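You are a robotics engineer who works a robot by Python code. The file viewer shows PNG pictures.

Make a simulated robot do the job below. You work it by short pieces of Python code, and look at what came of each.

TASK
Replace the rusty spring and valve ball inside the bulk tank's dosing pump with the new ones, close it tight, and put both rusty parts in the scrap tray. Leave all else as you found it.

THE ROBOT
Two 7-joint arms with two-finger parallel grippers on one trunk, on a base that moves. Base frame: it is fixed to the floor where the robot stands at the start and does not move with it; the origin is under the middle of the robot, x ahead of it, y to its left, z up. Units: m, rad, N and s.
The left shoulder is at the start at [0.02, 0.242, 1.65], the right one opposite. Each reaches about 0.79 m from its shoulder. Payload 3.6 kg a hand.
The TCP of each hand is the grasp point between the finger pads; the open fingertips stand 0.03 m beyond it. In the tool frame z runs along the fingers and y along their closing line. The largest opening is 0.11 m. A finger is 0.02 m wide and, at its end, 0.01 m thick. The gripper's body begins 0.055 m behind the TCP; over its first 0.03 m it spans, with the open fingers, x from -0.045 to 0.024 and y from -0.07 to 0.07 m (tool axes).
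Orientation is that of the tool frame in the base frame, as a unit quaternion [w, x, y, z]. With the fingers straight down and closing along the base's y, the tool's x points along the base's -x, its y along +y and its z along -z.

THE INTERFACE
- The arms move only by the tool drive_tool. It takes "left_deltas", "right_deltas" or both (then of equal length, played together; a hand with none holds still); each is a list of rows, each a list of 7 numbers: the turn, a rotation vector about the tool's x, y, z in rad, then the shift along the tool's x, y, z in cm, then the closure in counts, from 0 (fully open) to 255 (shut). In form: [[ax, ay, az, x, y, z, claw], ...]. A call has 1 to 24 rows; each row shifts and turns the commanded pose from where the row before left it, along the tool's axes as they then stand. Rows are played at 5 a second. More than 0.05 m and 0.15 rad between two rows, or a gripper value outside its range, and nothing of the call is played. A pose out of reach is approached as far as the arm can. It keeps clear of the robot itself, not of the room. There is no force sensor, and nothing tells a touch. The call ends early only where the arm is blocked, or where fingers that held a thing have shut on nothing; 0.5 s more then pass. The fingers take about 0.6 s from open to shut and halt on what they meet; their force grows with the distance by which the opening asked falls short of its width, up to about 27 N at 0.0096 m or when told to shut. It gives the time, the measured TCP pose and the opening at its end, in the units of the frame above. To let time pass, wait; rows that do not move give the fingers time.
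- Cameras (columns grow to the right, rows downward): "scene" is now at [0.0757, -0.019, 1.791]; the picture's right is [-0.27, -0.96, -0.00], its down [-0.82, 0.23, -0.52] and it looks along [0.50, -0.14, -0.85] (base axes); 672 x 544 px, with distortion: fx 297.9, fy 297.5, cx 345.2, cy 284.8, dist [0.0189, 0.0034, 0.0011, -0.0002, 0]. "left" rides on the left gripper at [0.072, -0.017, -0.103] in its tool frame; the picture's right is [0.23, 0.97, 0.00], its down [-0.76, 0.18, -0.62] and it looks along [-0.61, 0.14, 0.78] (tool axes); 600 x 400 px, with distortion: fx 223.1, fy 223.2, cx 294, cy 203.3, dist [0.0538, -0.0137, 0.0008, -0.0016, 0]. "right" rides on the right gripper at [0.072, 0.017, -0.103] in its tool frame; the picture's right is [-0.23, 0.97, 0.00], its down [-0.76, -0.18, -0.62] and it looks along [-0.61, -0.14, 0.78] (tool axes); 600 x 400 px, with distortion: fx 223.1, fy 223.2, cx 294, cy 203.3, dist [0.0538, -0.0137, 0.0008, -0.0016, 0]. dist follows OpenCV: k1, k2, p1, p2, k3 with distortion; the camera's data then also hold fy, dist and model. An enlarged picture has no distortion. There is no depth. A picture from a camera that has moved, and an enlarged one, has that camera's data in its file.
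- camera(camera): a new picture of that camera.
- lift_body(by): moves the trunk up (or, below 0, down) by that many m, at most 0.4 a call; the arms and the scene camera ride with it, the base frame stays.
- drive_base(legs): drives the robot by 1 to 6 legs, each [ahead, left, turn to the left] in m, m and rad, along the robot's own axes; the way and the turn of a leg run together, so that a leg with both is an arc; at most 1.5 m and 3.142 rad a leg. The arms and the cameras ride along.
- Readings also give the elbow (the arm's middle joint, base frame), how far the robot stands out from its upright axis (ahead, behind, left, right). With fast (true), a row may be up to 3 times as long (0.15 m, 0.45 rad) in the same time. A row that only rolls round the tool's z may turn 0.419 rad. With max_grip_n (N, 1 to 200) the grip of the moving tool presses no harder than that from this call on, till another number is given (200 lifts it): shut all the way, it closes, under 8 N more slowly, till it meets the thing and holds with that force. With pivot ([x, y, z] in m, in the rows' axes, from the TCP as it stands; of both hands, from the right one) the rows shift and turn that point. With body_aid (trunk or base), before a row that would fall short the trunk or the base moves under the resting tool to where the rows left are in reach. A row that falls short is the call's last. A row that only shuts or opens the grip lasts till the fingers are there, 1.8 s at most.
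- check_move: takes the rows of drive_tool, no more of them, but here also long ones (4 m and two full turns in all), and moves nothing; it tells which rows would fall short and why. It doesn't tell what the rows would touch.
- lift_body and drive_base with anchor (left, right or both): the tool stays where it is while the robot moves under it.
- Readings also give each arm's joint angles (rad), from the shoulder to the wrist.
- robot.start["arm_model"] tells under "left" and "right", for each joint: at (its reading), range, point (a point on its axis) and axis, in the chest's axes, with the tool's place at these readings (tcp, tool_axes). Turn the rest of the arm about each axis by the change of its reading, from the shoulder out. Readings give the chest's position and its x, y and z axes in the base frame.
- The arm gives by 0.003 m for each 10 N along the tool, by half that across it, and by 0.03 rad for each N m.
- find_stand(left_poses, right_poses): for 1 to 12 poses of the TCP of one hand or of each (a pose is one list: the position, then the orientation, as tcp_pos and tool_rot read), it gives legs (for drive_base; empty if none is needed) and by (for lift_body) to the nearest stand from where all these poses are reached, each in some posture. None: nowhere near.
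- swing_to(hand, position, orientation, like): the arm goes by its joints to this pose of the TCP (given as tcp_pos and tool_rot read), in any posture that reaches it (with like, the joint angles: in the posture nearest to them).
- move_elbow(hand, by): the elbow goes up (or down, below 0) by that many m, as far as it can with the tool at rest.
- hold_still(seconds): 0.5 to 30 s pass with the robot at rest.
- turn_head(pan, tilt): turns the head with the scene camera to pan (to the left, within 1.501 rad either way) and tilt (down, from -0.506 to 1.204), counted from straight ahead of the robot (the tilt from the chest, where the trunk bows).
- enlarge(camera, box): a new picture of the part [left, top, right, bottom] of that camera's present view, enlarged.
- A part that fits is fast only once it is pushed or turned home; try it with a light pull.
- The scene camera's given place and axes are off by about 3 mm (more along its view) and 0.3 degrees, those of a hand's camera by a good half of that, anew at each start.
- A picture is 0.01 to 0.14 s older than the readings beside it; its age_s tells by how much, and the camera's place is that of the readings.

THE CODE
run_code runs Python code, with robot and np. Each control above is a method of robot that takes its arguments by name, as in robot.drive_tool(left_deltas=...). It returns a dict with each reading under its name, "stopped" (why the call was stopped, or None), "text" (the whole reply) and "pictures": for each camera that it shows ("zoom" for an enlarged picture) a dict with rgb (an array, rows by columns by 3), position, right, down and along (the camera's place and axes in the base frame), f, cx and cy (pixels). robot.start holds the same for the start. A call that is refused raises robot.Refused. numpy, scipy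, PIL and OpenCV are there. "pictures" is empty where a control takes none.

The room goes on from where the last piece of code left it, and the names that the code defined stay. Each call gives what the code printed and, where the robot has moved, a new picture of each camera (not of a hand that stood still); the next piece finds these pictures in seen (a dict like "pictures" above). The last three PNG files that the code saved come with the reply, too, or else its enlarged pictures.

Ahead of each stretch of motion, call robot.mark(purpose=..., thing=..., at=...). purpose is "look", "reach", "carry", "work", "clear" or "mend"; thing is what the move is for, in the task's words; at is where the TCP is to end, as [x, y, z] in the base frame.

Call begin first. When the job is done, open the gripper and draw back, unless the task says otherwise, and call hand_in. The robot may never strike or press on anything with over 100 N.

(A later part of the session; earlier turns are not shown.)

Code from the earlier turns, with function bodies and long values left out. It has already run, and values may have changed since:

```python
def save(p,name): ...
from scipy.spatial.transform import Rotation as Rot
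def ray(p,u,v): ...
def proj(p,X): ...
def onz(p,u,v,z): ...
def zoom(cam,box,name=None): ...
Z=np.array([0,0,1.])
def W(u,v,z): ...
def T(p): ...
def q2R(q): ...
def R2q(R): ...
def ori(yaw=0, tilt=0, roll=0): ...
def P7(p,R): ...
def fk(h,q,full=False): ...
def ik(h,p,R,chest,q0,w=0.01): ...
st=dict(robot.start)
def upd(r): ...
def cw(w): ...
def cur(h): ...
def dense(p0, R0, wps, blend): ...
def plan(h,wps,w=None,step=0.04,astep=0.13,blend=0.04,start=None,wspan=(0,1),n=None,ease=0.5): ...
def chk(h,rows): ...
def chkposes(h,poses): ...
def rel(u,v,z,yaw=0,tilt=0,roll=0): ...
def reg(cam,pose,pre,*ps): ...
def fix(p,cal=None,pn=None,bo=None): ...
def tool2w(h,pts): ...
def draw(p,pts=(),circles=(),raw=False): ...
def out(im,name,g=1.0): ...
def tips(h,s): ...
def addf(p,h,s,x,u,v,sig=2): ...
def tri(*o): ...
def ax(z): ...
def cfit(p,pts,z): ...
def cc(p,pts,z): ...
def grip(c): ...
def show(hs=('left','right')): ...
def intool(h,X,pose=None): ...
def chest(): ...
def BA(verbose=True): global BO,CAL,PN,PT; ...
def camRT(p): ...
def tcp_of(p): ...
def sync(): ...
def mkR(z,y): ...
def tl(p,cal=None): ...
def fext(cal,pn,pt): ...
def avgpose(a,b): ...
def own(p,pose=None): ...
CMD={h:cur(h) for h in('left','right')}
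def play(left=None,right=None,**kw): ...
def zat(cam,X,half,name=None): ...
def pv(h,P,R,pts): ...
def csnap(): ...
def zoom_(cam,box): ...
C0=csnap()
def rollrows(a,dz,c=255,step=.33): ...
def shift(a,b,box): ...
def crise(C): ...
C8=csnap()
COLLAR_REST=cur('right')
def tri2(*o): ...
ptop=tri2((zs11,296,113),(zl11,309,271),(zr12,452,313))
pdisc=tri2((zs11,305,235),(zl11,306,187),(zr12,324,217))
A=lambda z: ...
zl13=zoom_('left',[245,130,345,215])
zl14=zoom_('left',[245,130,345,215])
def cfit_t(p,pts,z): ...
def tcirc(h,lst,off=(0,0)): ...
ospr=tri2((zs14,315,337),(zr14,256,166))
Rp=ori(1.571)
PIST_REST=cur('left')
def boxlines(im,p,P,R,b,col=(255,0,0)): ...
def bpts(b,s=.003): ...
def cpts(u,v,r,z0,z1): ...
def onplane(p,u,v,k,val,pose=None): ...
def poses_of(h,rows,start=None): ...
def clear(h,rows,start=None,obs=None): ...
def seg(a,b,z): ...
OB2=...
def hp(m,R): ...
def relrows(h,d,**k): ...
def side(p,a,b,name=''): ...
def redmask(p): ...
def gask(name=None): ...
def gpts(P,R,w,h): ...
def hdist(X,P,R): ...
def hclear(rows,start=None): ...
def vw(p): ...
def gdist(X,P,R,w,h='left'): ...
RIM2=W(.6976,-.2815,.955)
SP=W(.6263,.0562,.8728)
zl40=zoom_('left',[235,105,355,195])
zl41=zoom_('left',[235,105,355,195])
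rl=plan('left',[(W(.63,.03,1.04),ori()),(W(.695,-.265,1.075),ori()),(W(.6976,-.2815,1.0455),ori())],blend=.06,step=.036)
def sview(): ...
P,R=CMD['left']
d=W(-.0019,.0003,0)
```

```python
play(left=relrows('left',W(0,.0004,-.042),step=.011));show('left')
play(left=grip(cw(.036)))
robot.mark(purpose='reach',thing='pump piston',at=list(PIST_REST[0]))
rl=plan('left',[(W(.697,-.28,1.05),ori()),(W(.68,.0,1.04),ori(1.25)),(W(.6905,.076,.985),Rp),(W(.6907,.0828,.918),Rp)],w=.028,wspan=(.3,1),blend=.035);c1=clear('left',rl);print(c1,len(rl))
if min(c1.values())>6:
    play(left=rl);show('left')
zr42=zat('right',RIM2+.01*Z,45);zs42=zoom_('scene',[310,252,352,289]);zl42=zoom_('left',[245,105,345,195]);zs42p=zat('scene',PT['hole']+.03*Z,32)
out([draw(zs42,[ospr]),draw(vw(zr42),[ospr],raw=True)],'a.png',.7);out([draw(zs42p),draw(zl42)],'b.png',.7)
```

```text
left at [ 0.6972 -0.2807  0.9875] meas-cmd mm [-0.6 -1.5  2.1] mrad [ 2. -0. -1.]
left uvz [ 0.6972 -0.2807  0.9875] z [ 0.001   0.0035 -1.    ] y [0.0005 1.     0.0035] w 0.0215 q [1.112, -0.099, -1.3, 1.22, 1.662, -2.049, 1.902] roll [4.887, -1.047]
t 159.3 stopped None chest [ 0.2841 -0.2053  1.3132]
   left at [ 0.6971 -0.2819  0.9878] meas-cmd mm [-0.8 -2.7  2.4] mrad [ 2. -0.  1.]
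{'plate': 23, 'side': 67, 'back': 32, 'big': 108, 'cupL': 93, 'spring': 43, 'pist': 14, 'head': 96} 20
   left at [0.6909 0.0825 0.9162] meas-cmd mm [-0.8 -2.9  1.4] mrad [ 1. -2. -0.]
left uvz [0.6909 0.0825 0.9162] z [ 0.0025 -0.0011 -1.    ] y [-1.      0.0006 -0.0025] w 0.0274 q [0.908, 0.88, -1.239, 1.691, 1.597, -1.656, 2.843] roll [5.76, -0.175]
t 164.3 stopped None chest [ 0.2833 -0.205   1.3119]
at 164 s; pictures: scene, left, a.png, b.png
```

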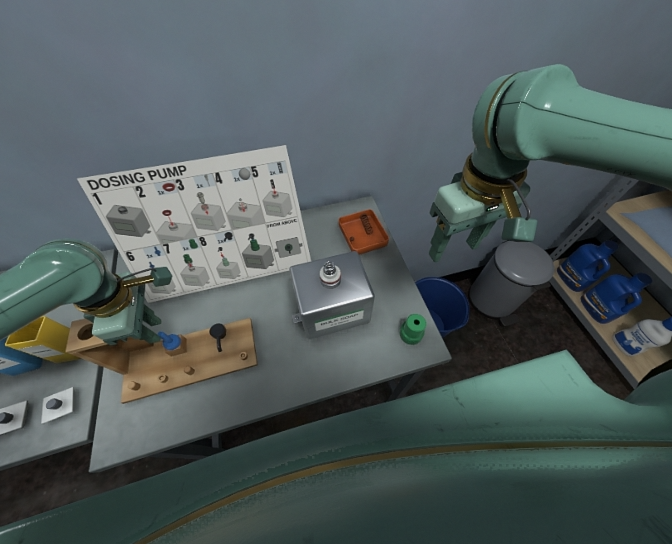

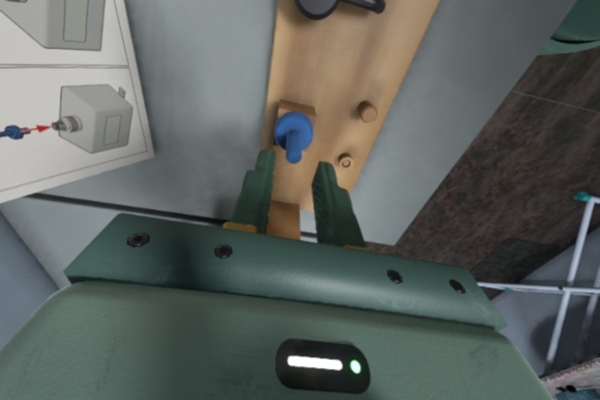

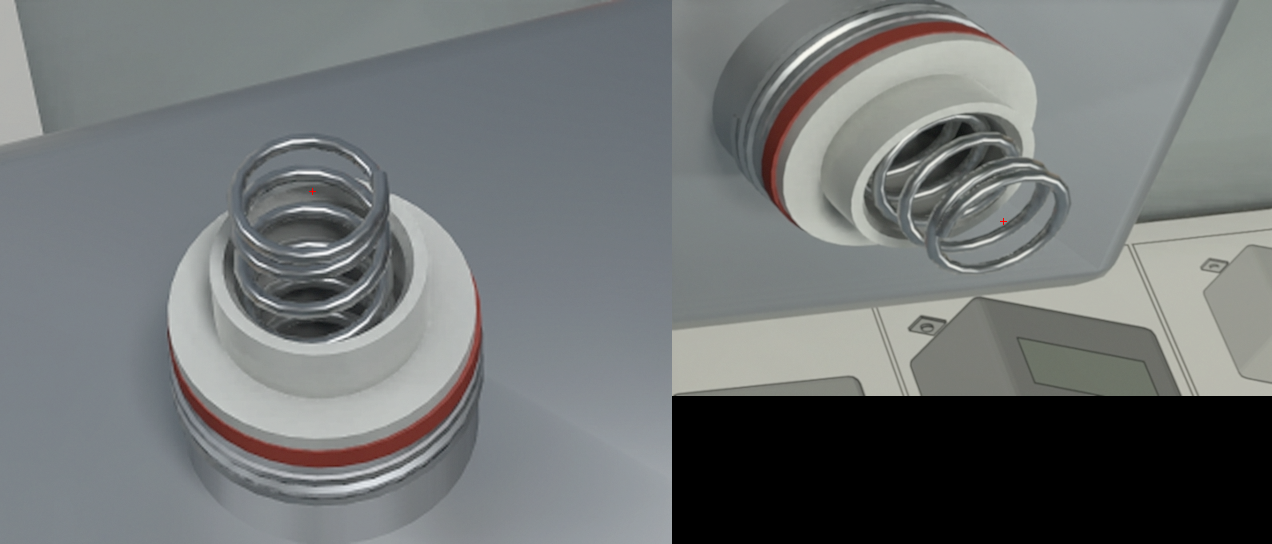

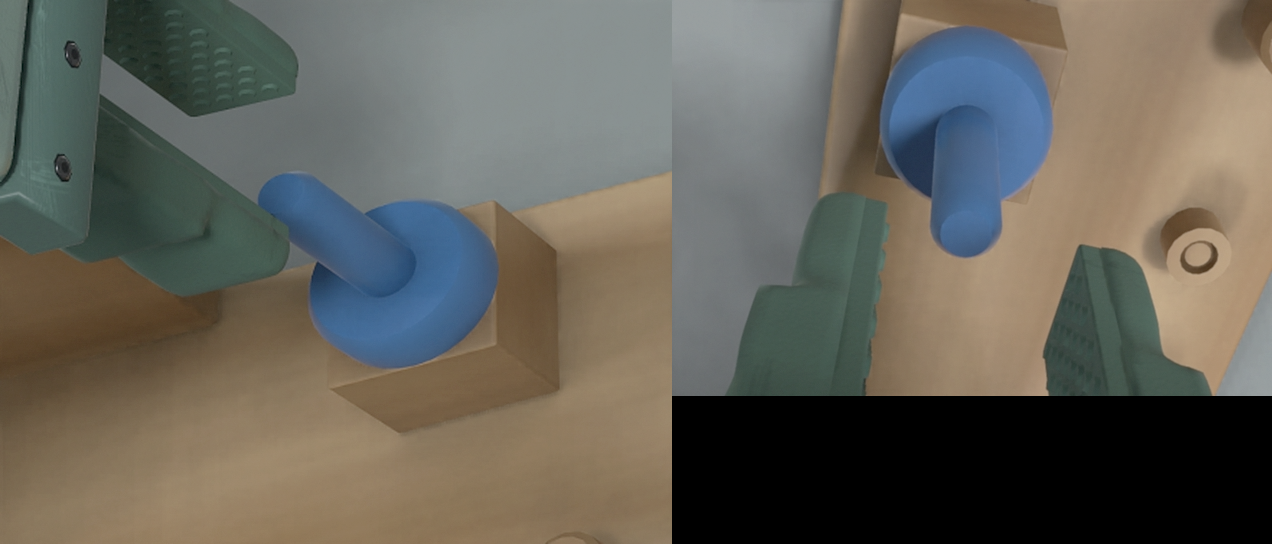

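```python
nspr=tri2((zs42,308,195),(zr42,331,220));pt_=tri2((zl42,294,232),(zs42p,281,193));X=T(onz(vw(zl42),294,232,.874));print(X)
Pp=W(X[0],X[1],.8715);assert np.linalg.norm(Pp-PIST_REST[0])<.003
play(left=plan('left',[(Pp,Rp)],w=.024,step=.02)+grip(255),max_grip_n=200);show('left')
zl43=zoom_('left',[245,130,345,215])
robot.mark(purpose='carry',thing='pump piston',at=list(W(.6974,-.2815,1.024)))
P=cur('left')[0]
rl=plan('left',[(P+.03*Z,Rp)],step=.012,ease=0)
rl+=plan('left',[(W(.6905,.076,.99),Rp),(W(.68,0,1.07),ori(1.25)),(W(.695,-.265,1.09),ori()),(W(*T(nspr)[:2],1.056),ori())],start=(P+.03*Z,Rp),blend=.045)
print(clear('left',rl),min((P+R.apply([0,0,.075]))[2] for P,R,w in poses_of('left',rl) if T(P)[1]<-.17))
play(left=rl);show('left')
def pview():
    a=zoom_('left',[245,100,345,215]);b=zat('right',RIM2+.035*Z,55);c=zoom_('scene',[303,235,357,285])
    cs=[(nspr,.0098)]+tcirc('left',[(-.003,.004),(.07,.0072),(.075,.005)])
    out([draw(vw(a),[],cs,raw=True),draw(vw(b),[],cs,raw=True)],'a.png',.7);out(draw(vw(c),[],cs,raw=True),'b.png',.7);return a,b,c
pv1=pview();out([draw(zl14),draw(zoom_('left',[245,130,345,215]))],'c.png',.7)
```

```text
[ 0.6979 -0.2813  0.971 ] [0.0001, 0.0001]
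[0.6918 0.0824 0.8726] [0.0005, 0.0005]
[0.692  0.0811 0.874 ]
   left at [0.6921 0.0823 0.8735] meas-cmd mm [-0.6 -1.6  3.3] mrad [ 1. -2. -1.]
left uvz [0.6921 0.0823 0.8735] z [-0.0001 -0.0003 -1.    ] y [-1.      0.0011  0.0001] w 0.0108 q [0.843, 0.822, -1.246, 1.58, 1.504, -1.555, 2.761] roll [5.76, -0.175]
t 165.7 stopped None chest [ 0.2834 -0.205   1.3118]
{'plate': 9, 'side': 60, 'back': 10, 'big': 92, 'cupL': 67, 'spring': 44, 'pist': 0, 'head': 73} 0.9810000000000001
   left at [ 0.698  -0.283   1.0559] meas-cmd mm [-1.5 -3.5  3. ] mrad [-1. -2.  2.]
left uvz [ 0.698  -0.283   1.0559] z [-0.0008 -0.0018 -1.    ] y [-0.0035  1.     -0.0018] w 0.0108 q [1.342, -0.066, -1.41, 1.299, 1.93, -2.039, 2.009] roll [5.236, -1.047]
t 170.8 stopped None chest [ 0.2839 -0.2055  1.3134]
at 171 s; pictures: scene, left, a.png, b.png, c.png
```

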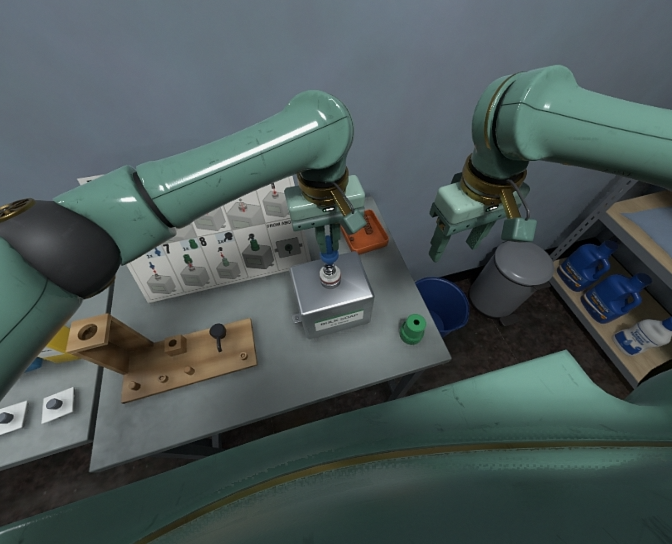

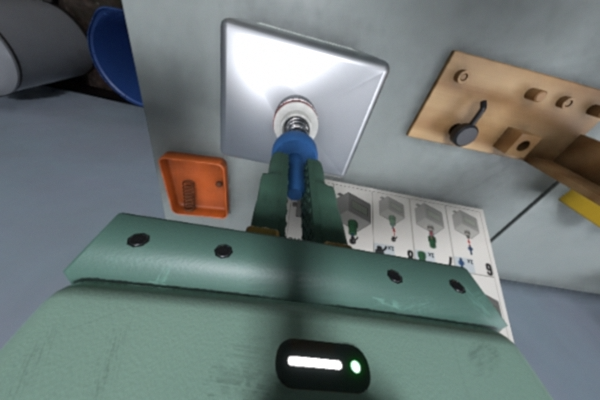

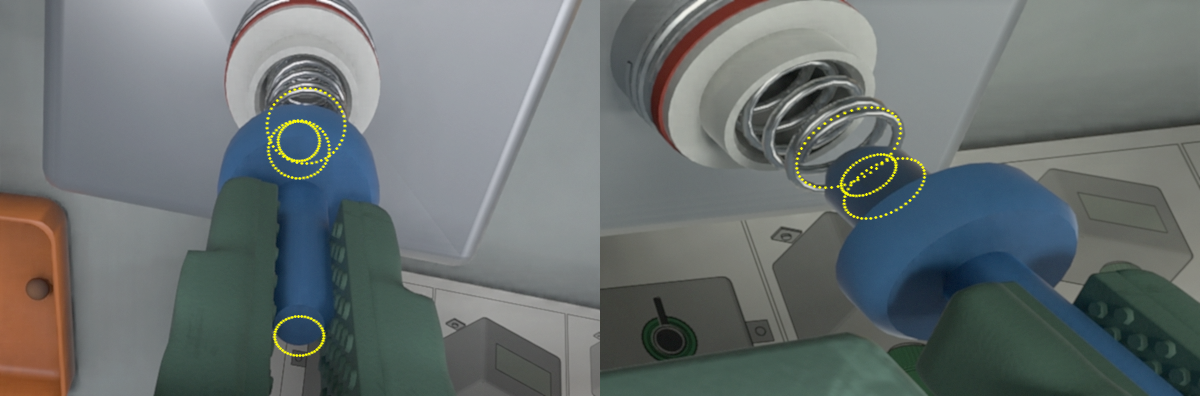

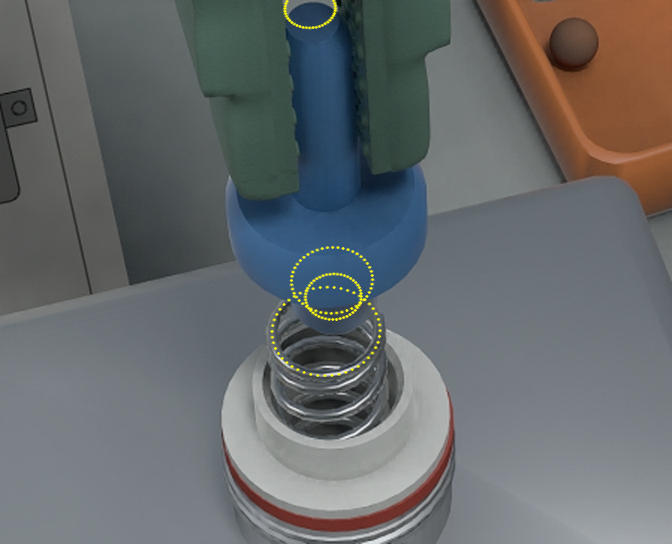

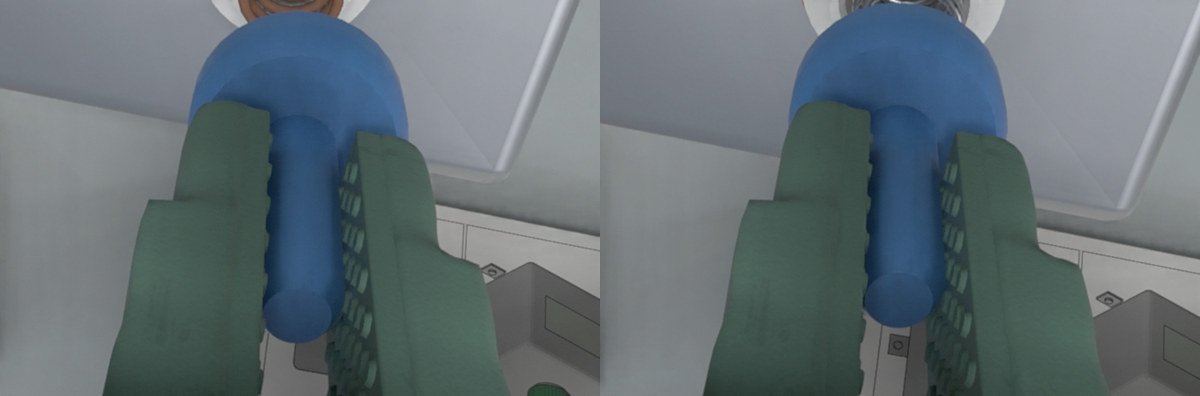

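```python
b=zat('right',nspr+.008*Z,30);c=zat('scene',nspr+.008*Z,14)
cs=[(nspr,.0098)]+tcirc('left',[(.0755,.0073),(.0775,.0055),(.052,.0165)],off=(.0005,0))
out([draw(vw(c),[],cs,raw=True),draw(vw(b),[],cs,raw=True)],'a.png',.6)
```

```text
at 171 s; pictures: a.png
```

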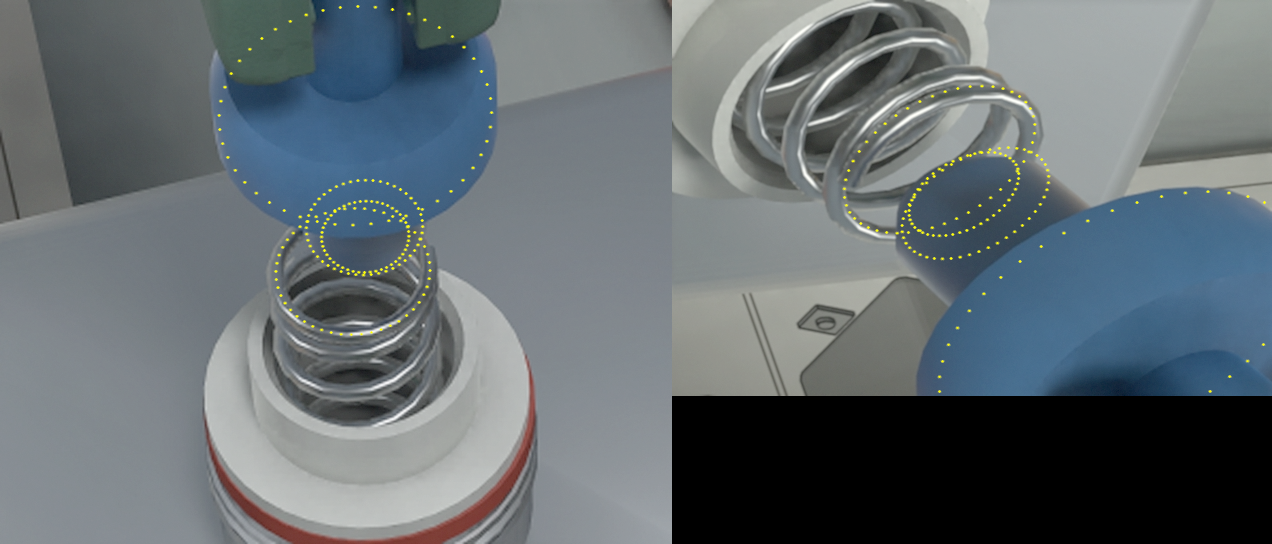

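```python
P,R=CMD['left'];d=W(.0002,.0014,0)
play(left=plan('left',[(P+d-.004*Z,R),(P+d+W(-.0002,-.0003,-.0302),R)],start=(P,R),step=.006,blend=.001));show('left')
pv2=pview();out([draw(zl13),draw(zoom_('left',[245,130,345,215]))],'c.png',.7)
```

```text
left at [ 0.6976 -0.2804  1.0277] meas-cmd mm [-1.8 -2.   5. ] mrad [-0. -4.  3.]
left uvz [ 0.6976 -0.2804  1.0277] z [ 0.0013 -0.001  -1.    ] y [-0.0048  1.     -0.001 ] w 0.0108 q [1.285, -0.065, -1.424, 1.276, 1.847, -1.986, 1.958] roll [5.061, -1.047]
t 172.3 stopped None chest [ 0.2836 -0.2057  1.3135]
at 172 s; pictures: scene, left, a.png, b.png, c.png
```

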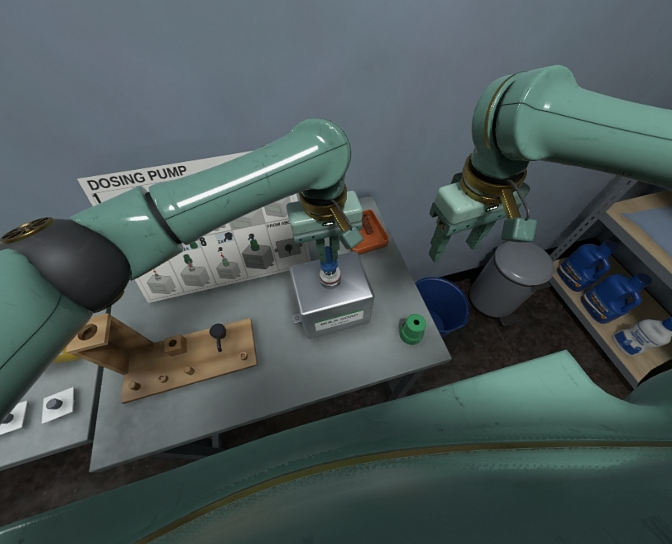

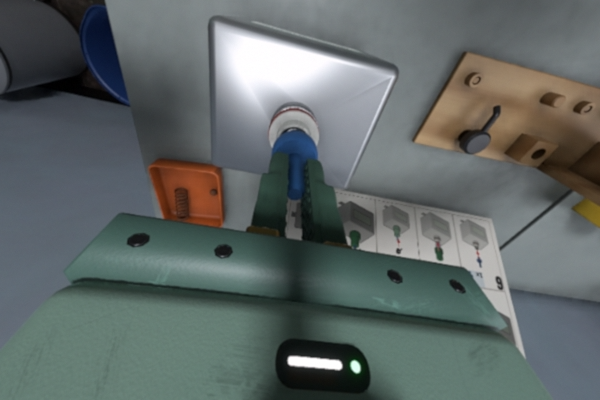

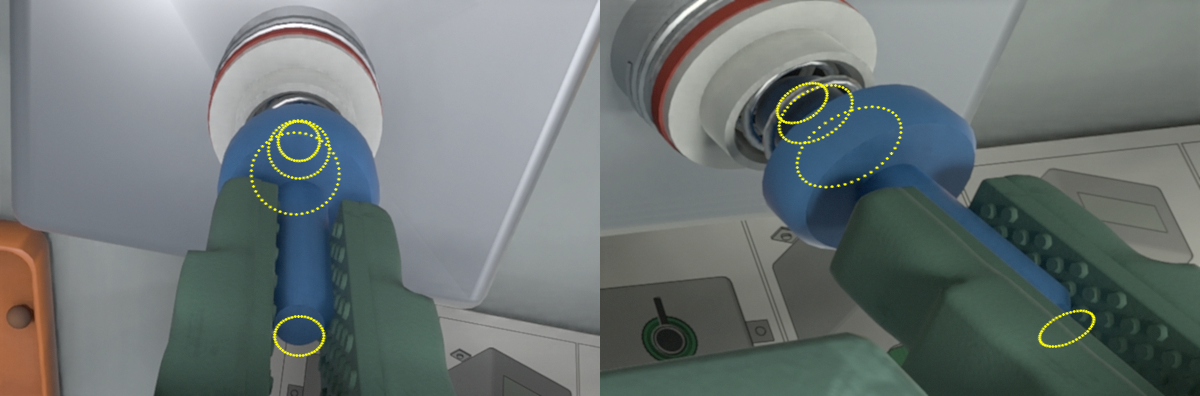

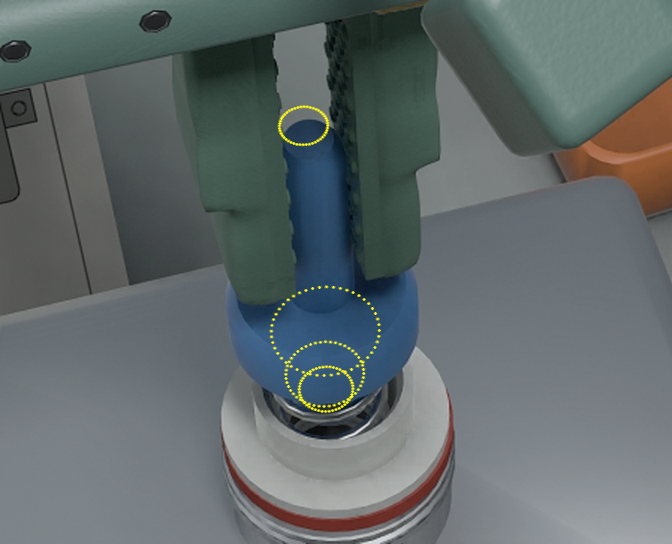

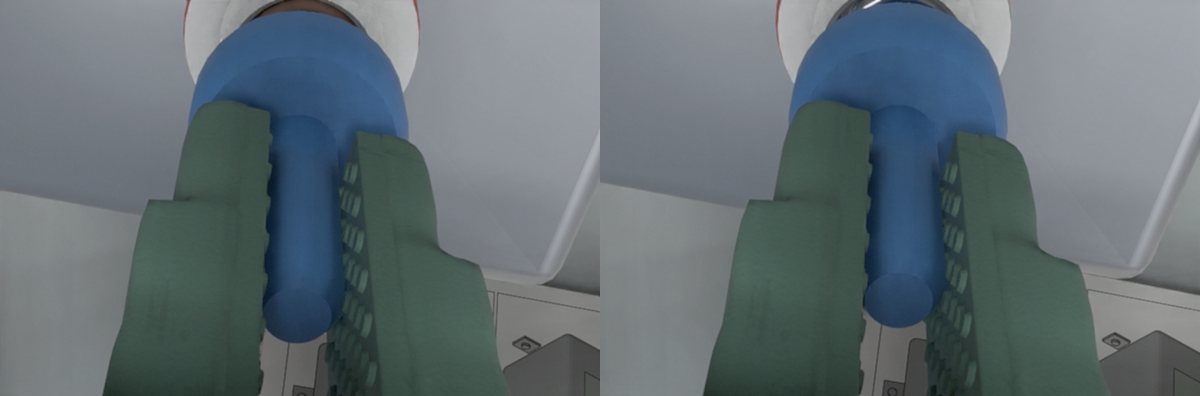

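```python
LW=(W(.63,-.06,1.08),ori(-.3,.35));print(pv('left',*LW,[W(.697,-.282,z) for z in(.92,.99,1.05)]).tolist())
robot.mark(purpose='clear',thing='pump piston',at=list(LW[0]))
play(left=grip(cw(.03)))
Rc2=ori(roll=-2.5);CR=T(COLLAR_REST[0])
rl=plan('left',[(W(.697,-.281,1.10),ori()),LW],w=.05,wspan=(.3,1),blend=.025)
rr=plan('right',[(W(CR[0],CR[1]-.005,.97),ori(roll=-1.6)),(W(CR[0],CR[1],.89),Rc2)],w=.06,astep=.13);c2=clear('right',rr,obs=OB2);print(c2,len(rr))
robot.mark(purpose='reach',thing='dosing pump collar',at=list(W(CR[0],CR[1],.8425)))
play(left=rl,right=rr);show()
zr44=zoom_('right',[230,85,365,215]);zs44=zoom_('scene',[298,235,366,295]);zl44=zat('left',W(.697,-.282,.985),60)
out(draw(vw(zr44),[],[(W(CR[0],CR[1],.849),.0195),(W(CR[0],CR[1],.849),.0065)],raw=True),'a.png',.7);out([draw(zs44,[ptop,pdisc]),draw(vw(zl44),[ptop,pdisc],raw=True)],'b.png',.7)
```

```text
[[136.0, 118.0], [108.0, 158.0], [76.0, 204.0]]
   left at [ 0.6981 -0.2814  1.0247] meas-cmd mm [-1.4 -3.   2. ] mrad [-1. -2.  3.]
{'tank': 46, 'tray': 232, 'collar': 10, 'table': 80, 'neck': 117, 'card': 248} 24
   left at [ 0.6298 -0.0595  1.0818] meas-cmd mm [-2.4 -2.6  3.5] mrad [ 3. -2.  2.]
   right at [ 0.5844 -0.4455  0.8889] meas-cmd mm [-0.5  1.2 -1. ] mrad [-5. -0.  0.]
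left uvz [ 0.6298 -0.0595  1.0818] z [ 0.3274 -0.0979 -0.9398] y [0.2971 0.9548 0.004 ] w 0.0501 q [1.155, 0.789, -1.271, 2.367, 1.644, -2.007, 1.815] roll [4.887, -1.222]
right uvz [ 0.5844 -0.4455  0.8889] z [-0.002  -0.0059 -1.    ] y [-0.601  -0.7992  0.0059] w 0.0608 q [0.579, 0.916, -1.134, 2.04, 1.379, -1.742, -0.925] roll [4.014, -2.094]
t 178.1 stopped None chest [ 0.2837 -0.2057  1.3132]
at 178 s; pictures: scene, right, left, a.png, b.png
```

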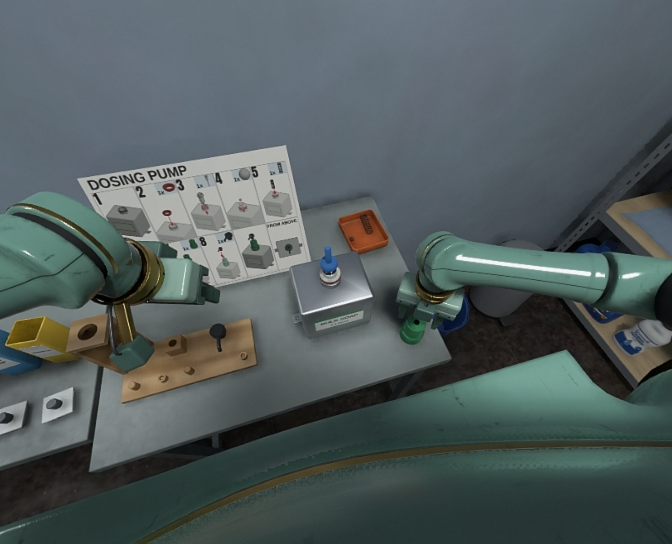

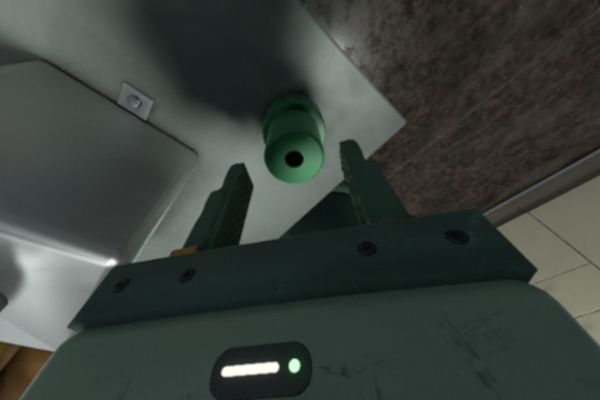

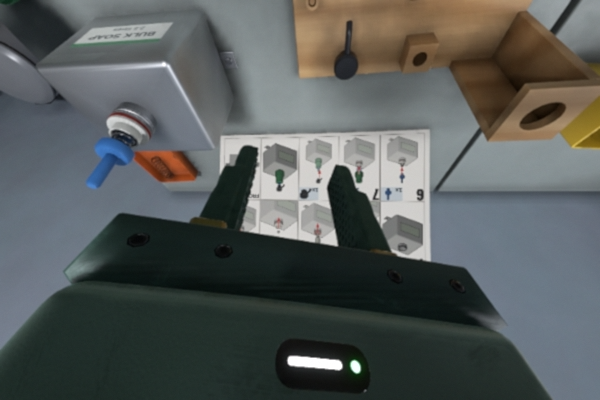

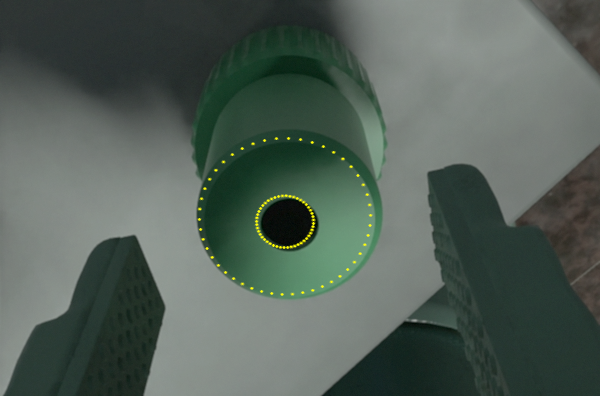

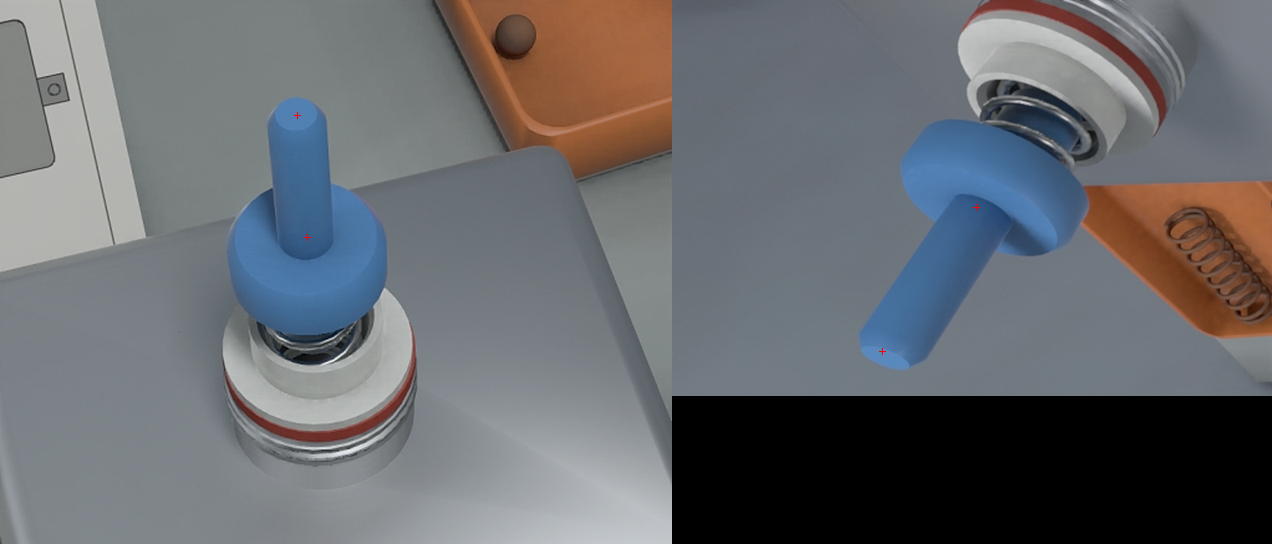

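```python
X=T(onz(vw(zr44),288,224,.849));print(X);ptop2=tri2((zs44,295,114),(zl44,214,358))
play(right=plan('right',[(W(X[0],X[1],.843),Rc2)],w=.055,step=.02)+grip(255),max_grip_n=200);show('right')
zr45=zoom_('right',[230,95,365,235])
robot.mark(purpose='carry',thing='dosing pump collar',at=list(W(.6976,-.2822,.994)))
Rc3=ori(roll=-4.65)
rr=plan('right',[(W(X[0],X[1],.96),ori(roll=-3.0)),(W(.61,-.43,1.11),ori(roll=-3.8)),(W(.6976,-.2822,1.125),ori(roll=-4.6)),(W(.6976,-.2822,1.10),Rc3)],blend=.05)
print(clear('right',rr,obs={k:OB2[k] for k in('tank','card')}),min((P+R.apply([0,0,.064]))[2] for P,R,w in poses_of('right',rr) if np.linalg.norm(T(P)[:2]-[.697,-.282])<.06),len(rr))
t=robot.check_move(right_deltas=rr[:24])['text'];print(t)
if t.startswith('every'):
    play(right=rr);show('right')
    zr46=zoom_('right',[230,95,365,235]);out([draw(C8[0]),draw(zr46)],'a.png',.7)
    zs46=zoom_('scene',[290,215,376,295]);zl46=zat('left',W(.697,-.282,1.03),70);cs=tcirc('right',[(.063,.0268),(.0365,.027)])
    out([draw(vw(zs46),[],cs,raw=True),draw(vw(zl46),[ptop2],cs,raw=True)],'b.png',.7)
```

```text
[ 0.584  -0.4454  0.849 ]
[ 0.6981 -0.2808  1.0277] [0.0007, 0.0007]
   right at [ 0.5842 -0.4446  0.8441] meas-cmd mm [-0.2  1.8  0.1] mrad [-5.  2.  1.]
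right uvz [ 0.5842 -0.4446  0.8441] z [-0.0023  0.0004 -1.    ] y [-0.5977 -0.8018  0.0011] w 0.042 q [0.52, 0.862, -1.15, 1.913, 1.26, -1.614, -1.025] roll [4.712, -1.92]
t 180.3 stopped None chest [ 0.2838 -0.2056  1.3132]
{'tank': 38, 'card': 107} 1.036 22
every row is in reach
   right at [ 0.6985 -0.2855  1.0999] meas-cmd mm [ 1.1  0.  -1. ] mrad [ 3.  2. -1.]
right uvz [ 0.6985 -0.2855  1.0999] z [ 0.      0.0084 -1.    ] y [ 0.9979 -0.0649 -0.0005] w 0.042 q [1.201, 0.382, -1.1, 1.777, 2.189, -2.475, -2.438] roll [6.283, -0.698]
t 185.1 stopped None chest [ 0.2834 -0.205   1.3133]
at 185 s; pictures: scene, right, a.png, b.png
```

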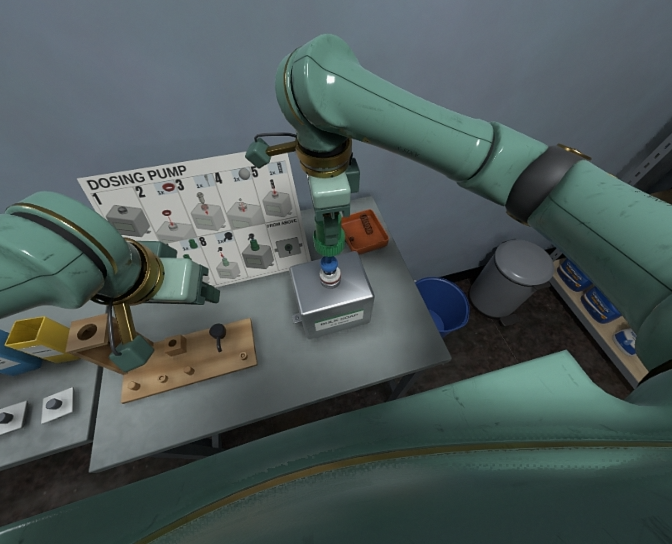

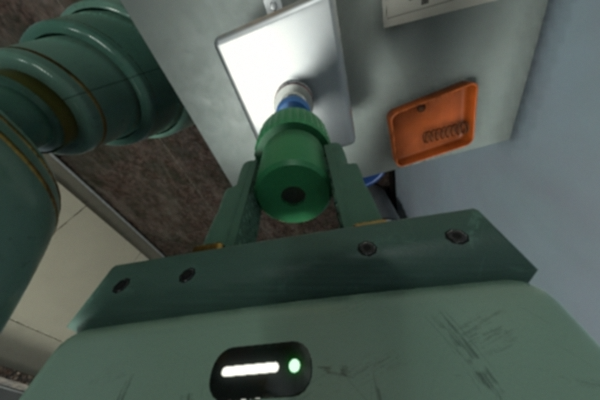

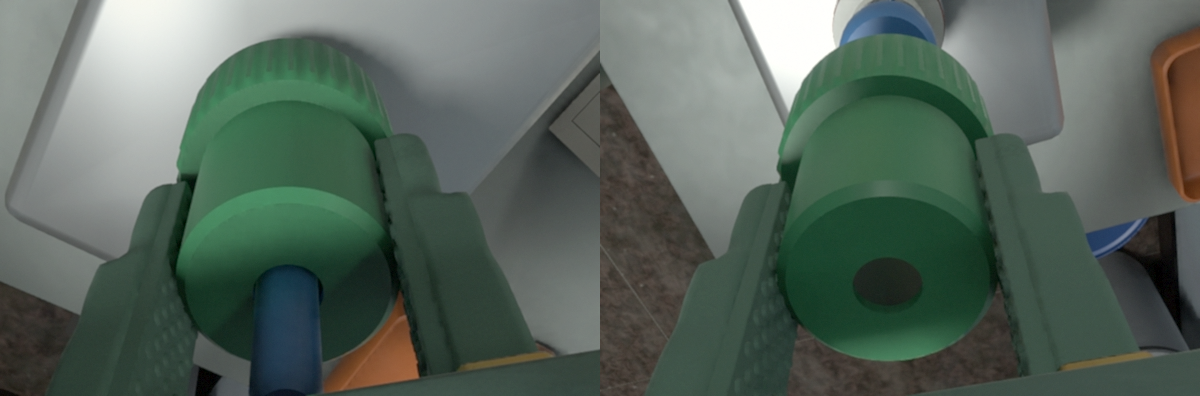

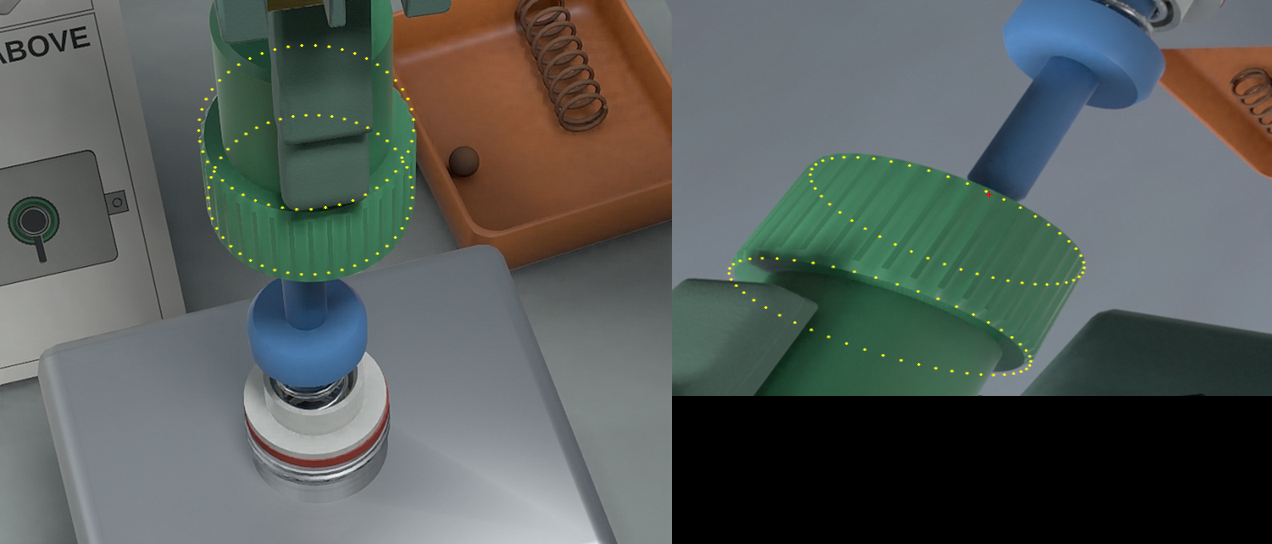

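```python
Rc3=ori(roll=-4.72)
play(right=plan('right',[(W(.6979,-.2818,1.08),Rc3),(W(.6979,-.2818,1.033),Rc3)],step=.016,blend=.005));show('right')
def cview():
    a=zoom_('right',[230,95,365,235]);b=zoom_('scene',[300,240,362,296]);c=zat('left',W(.697,-.282,.965),55);cs=tcirc('right',[(.064,.0268)])+[(W(.6975,-.2823,.937),.022)]
    out([draw(vw(a),[ptop2],raw=True),draw(vw(c),[],cs,raw=True)],'a.png',.7);out(draw(vw(b),[],cs,raw=True),'b.png',.7);return a,b,c
cv1=cview()
```

```text
right at [ 0.6966 -0.2817  1.0323] meas-cmd mm [-0.4  0.3 -1.6] mrad [-3.  0.  2.]
right uvz [ 0.6966 -0.2817  1.0323] z [ 0.0017 -0.006  -1.    ] y [0.9999 0.0113 0.0016] w 0.042 q [0.977, 0.325, -1.025, 1.73, 1.937, -2.477, -2.628] roll [5.934, -0.524]
t 186.7 stopped None chest [ 0.2845 -0.2046  1.3152]
at 187 s; pictures: scene, right, a.png, b.png
```

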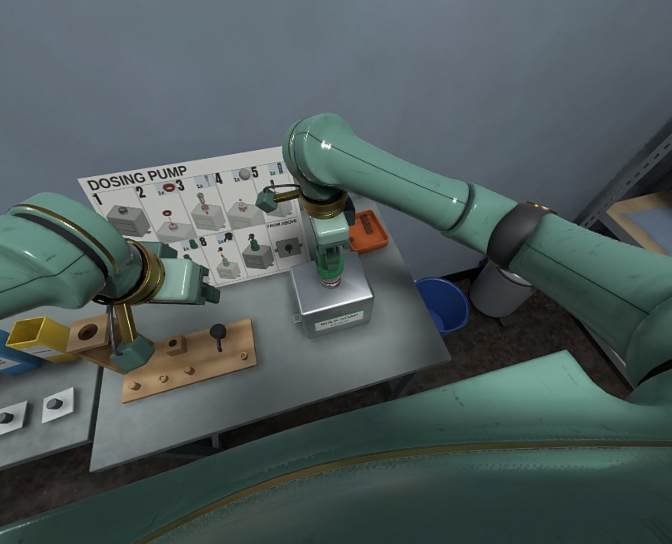

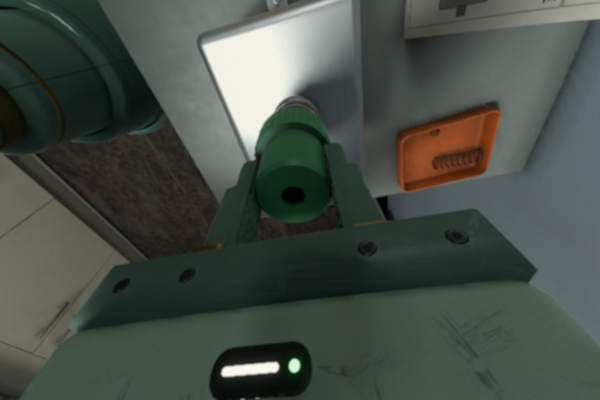

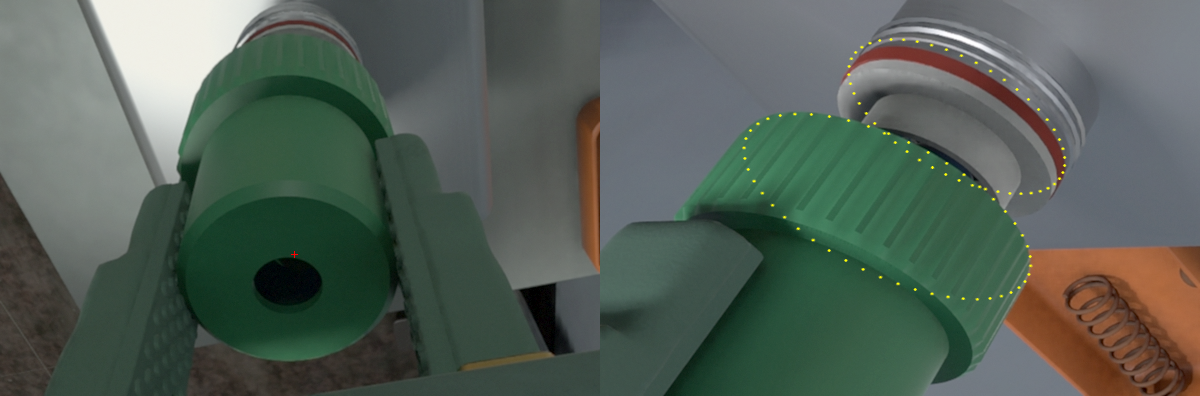

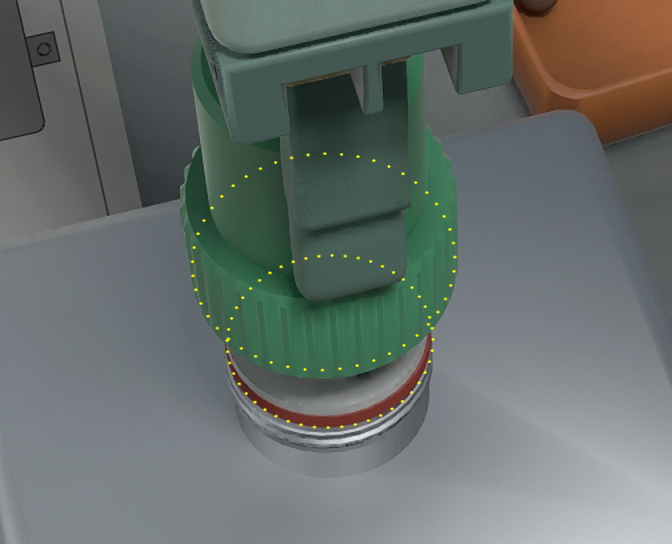

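```python
Rk=Rot.concatenate([cur('right')[1],Rc3]).mean()
play(right=plan('right',[(W(.6984,-.2818,1.028),Rk),(W(.6984,-.2822,1.008),Rk)],step=.006,blend=.002));show('right')
cv2=cview()
```

```text
right at [ 0.6978 -0.2811  1.0086] meas-cmd mm [-1.   1.4 -1.1] mrad [-6. -0.  5.]
right uvz [ 0.6978 -0.2811  1.0086] z [ 0.0012 -0.0068 -1.    ] y [0.9999 0.0115 0.0012] w 0.042 q [0.909, 0.302, -0.997, 1.693, 1.827, -2.442, -2.709] roll [5.934, -0.349]
t 188.3 stopped None chest [ 0.2843 -0.2043  1.3152]
at 188 s; pictures: scene, right, a.png, b.png
```

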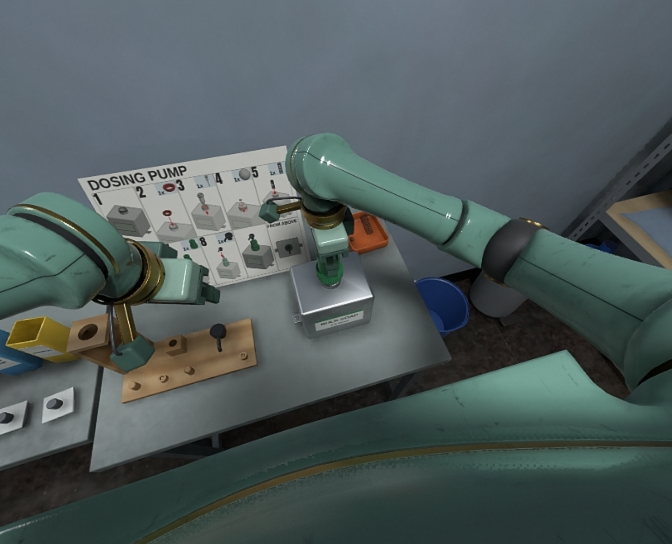

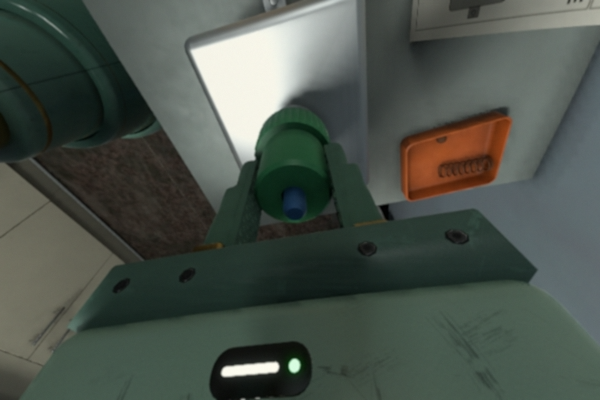

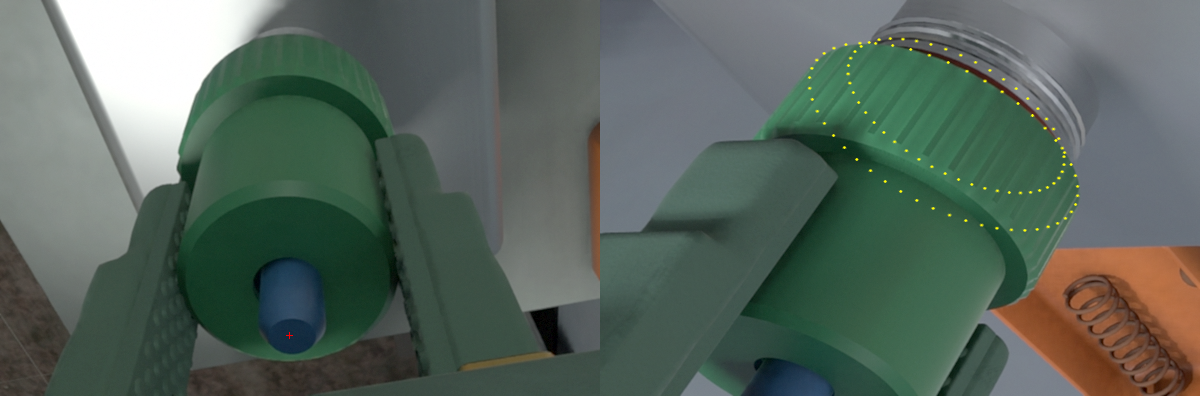

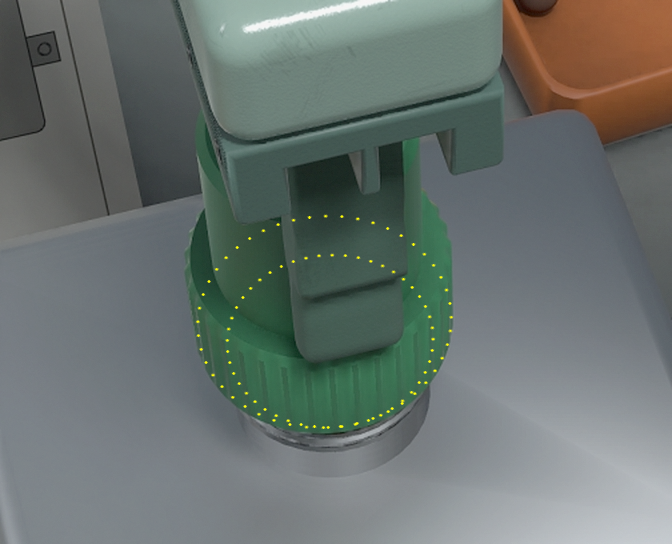

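```python
cvw2=cv2
import cv2
play(right=plan('right',[(W(.6984,-.2820,1.005),Rc3),(W(.6984,-.2822,.9925),Rc3)],step=.005,blend=.001));show('right')
def csnap(): return [zoom_('right',[230,95,365,235]),zoom_('left',[75,92,180,162]),zoom_('scene',[300,250,362,300])]
def crise(C):
    s=shift(C0[2],C[2],(190,370,470,450));X=W(.672,-.278,.921);k=(proj(fix(C0[2]),X+.001*Z)-proj(fix(C0[2]),X))[0]
    s2=shift(D0[1],C[1],(200,60,460,220));X=W(.68,-.26,.93);k2=(proj(fix(D0[1]),X+.001*Z)-proj(fix(D0[1]),X))[0]
    print('rise mm scene',round(s[1]/k[1],2),'left (from thread start)',round(s2@k2/(k2@k2),2),s,s2)
D0=csnap();crise(D0)
for i,n in enumerate('abc'): out([draw(C8[i]),draw(D0[i])],n+'.png',.7)
```

```text
right at [ 0.6983 -0.2827  0.9958] meas-cmd mm [-1.1  0.8  2.2] mrad [-4. -4. -3.]
right uvz [ 0.6983 -0.2827  0.9958] z [ 0.0043  0.0027 -1.    ] y [1.     0.0006 0.0043] w 0.042 q [0.867, 0.297, -0.974, 1.679, 1.759, -2.407, -2.758] roll [5.934, -0.349]
t 189.6 stopped None chest [ 0.2833 -0.2035  1.3141]
rise mm scene 9.48 left (from thread start) -0.0 [ -4.0516 -25.1454] [ 0.0012 -0.0001]
at 190 s; pictures: scene, right, a.png, b.png, c.png
```

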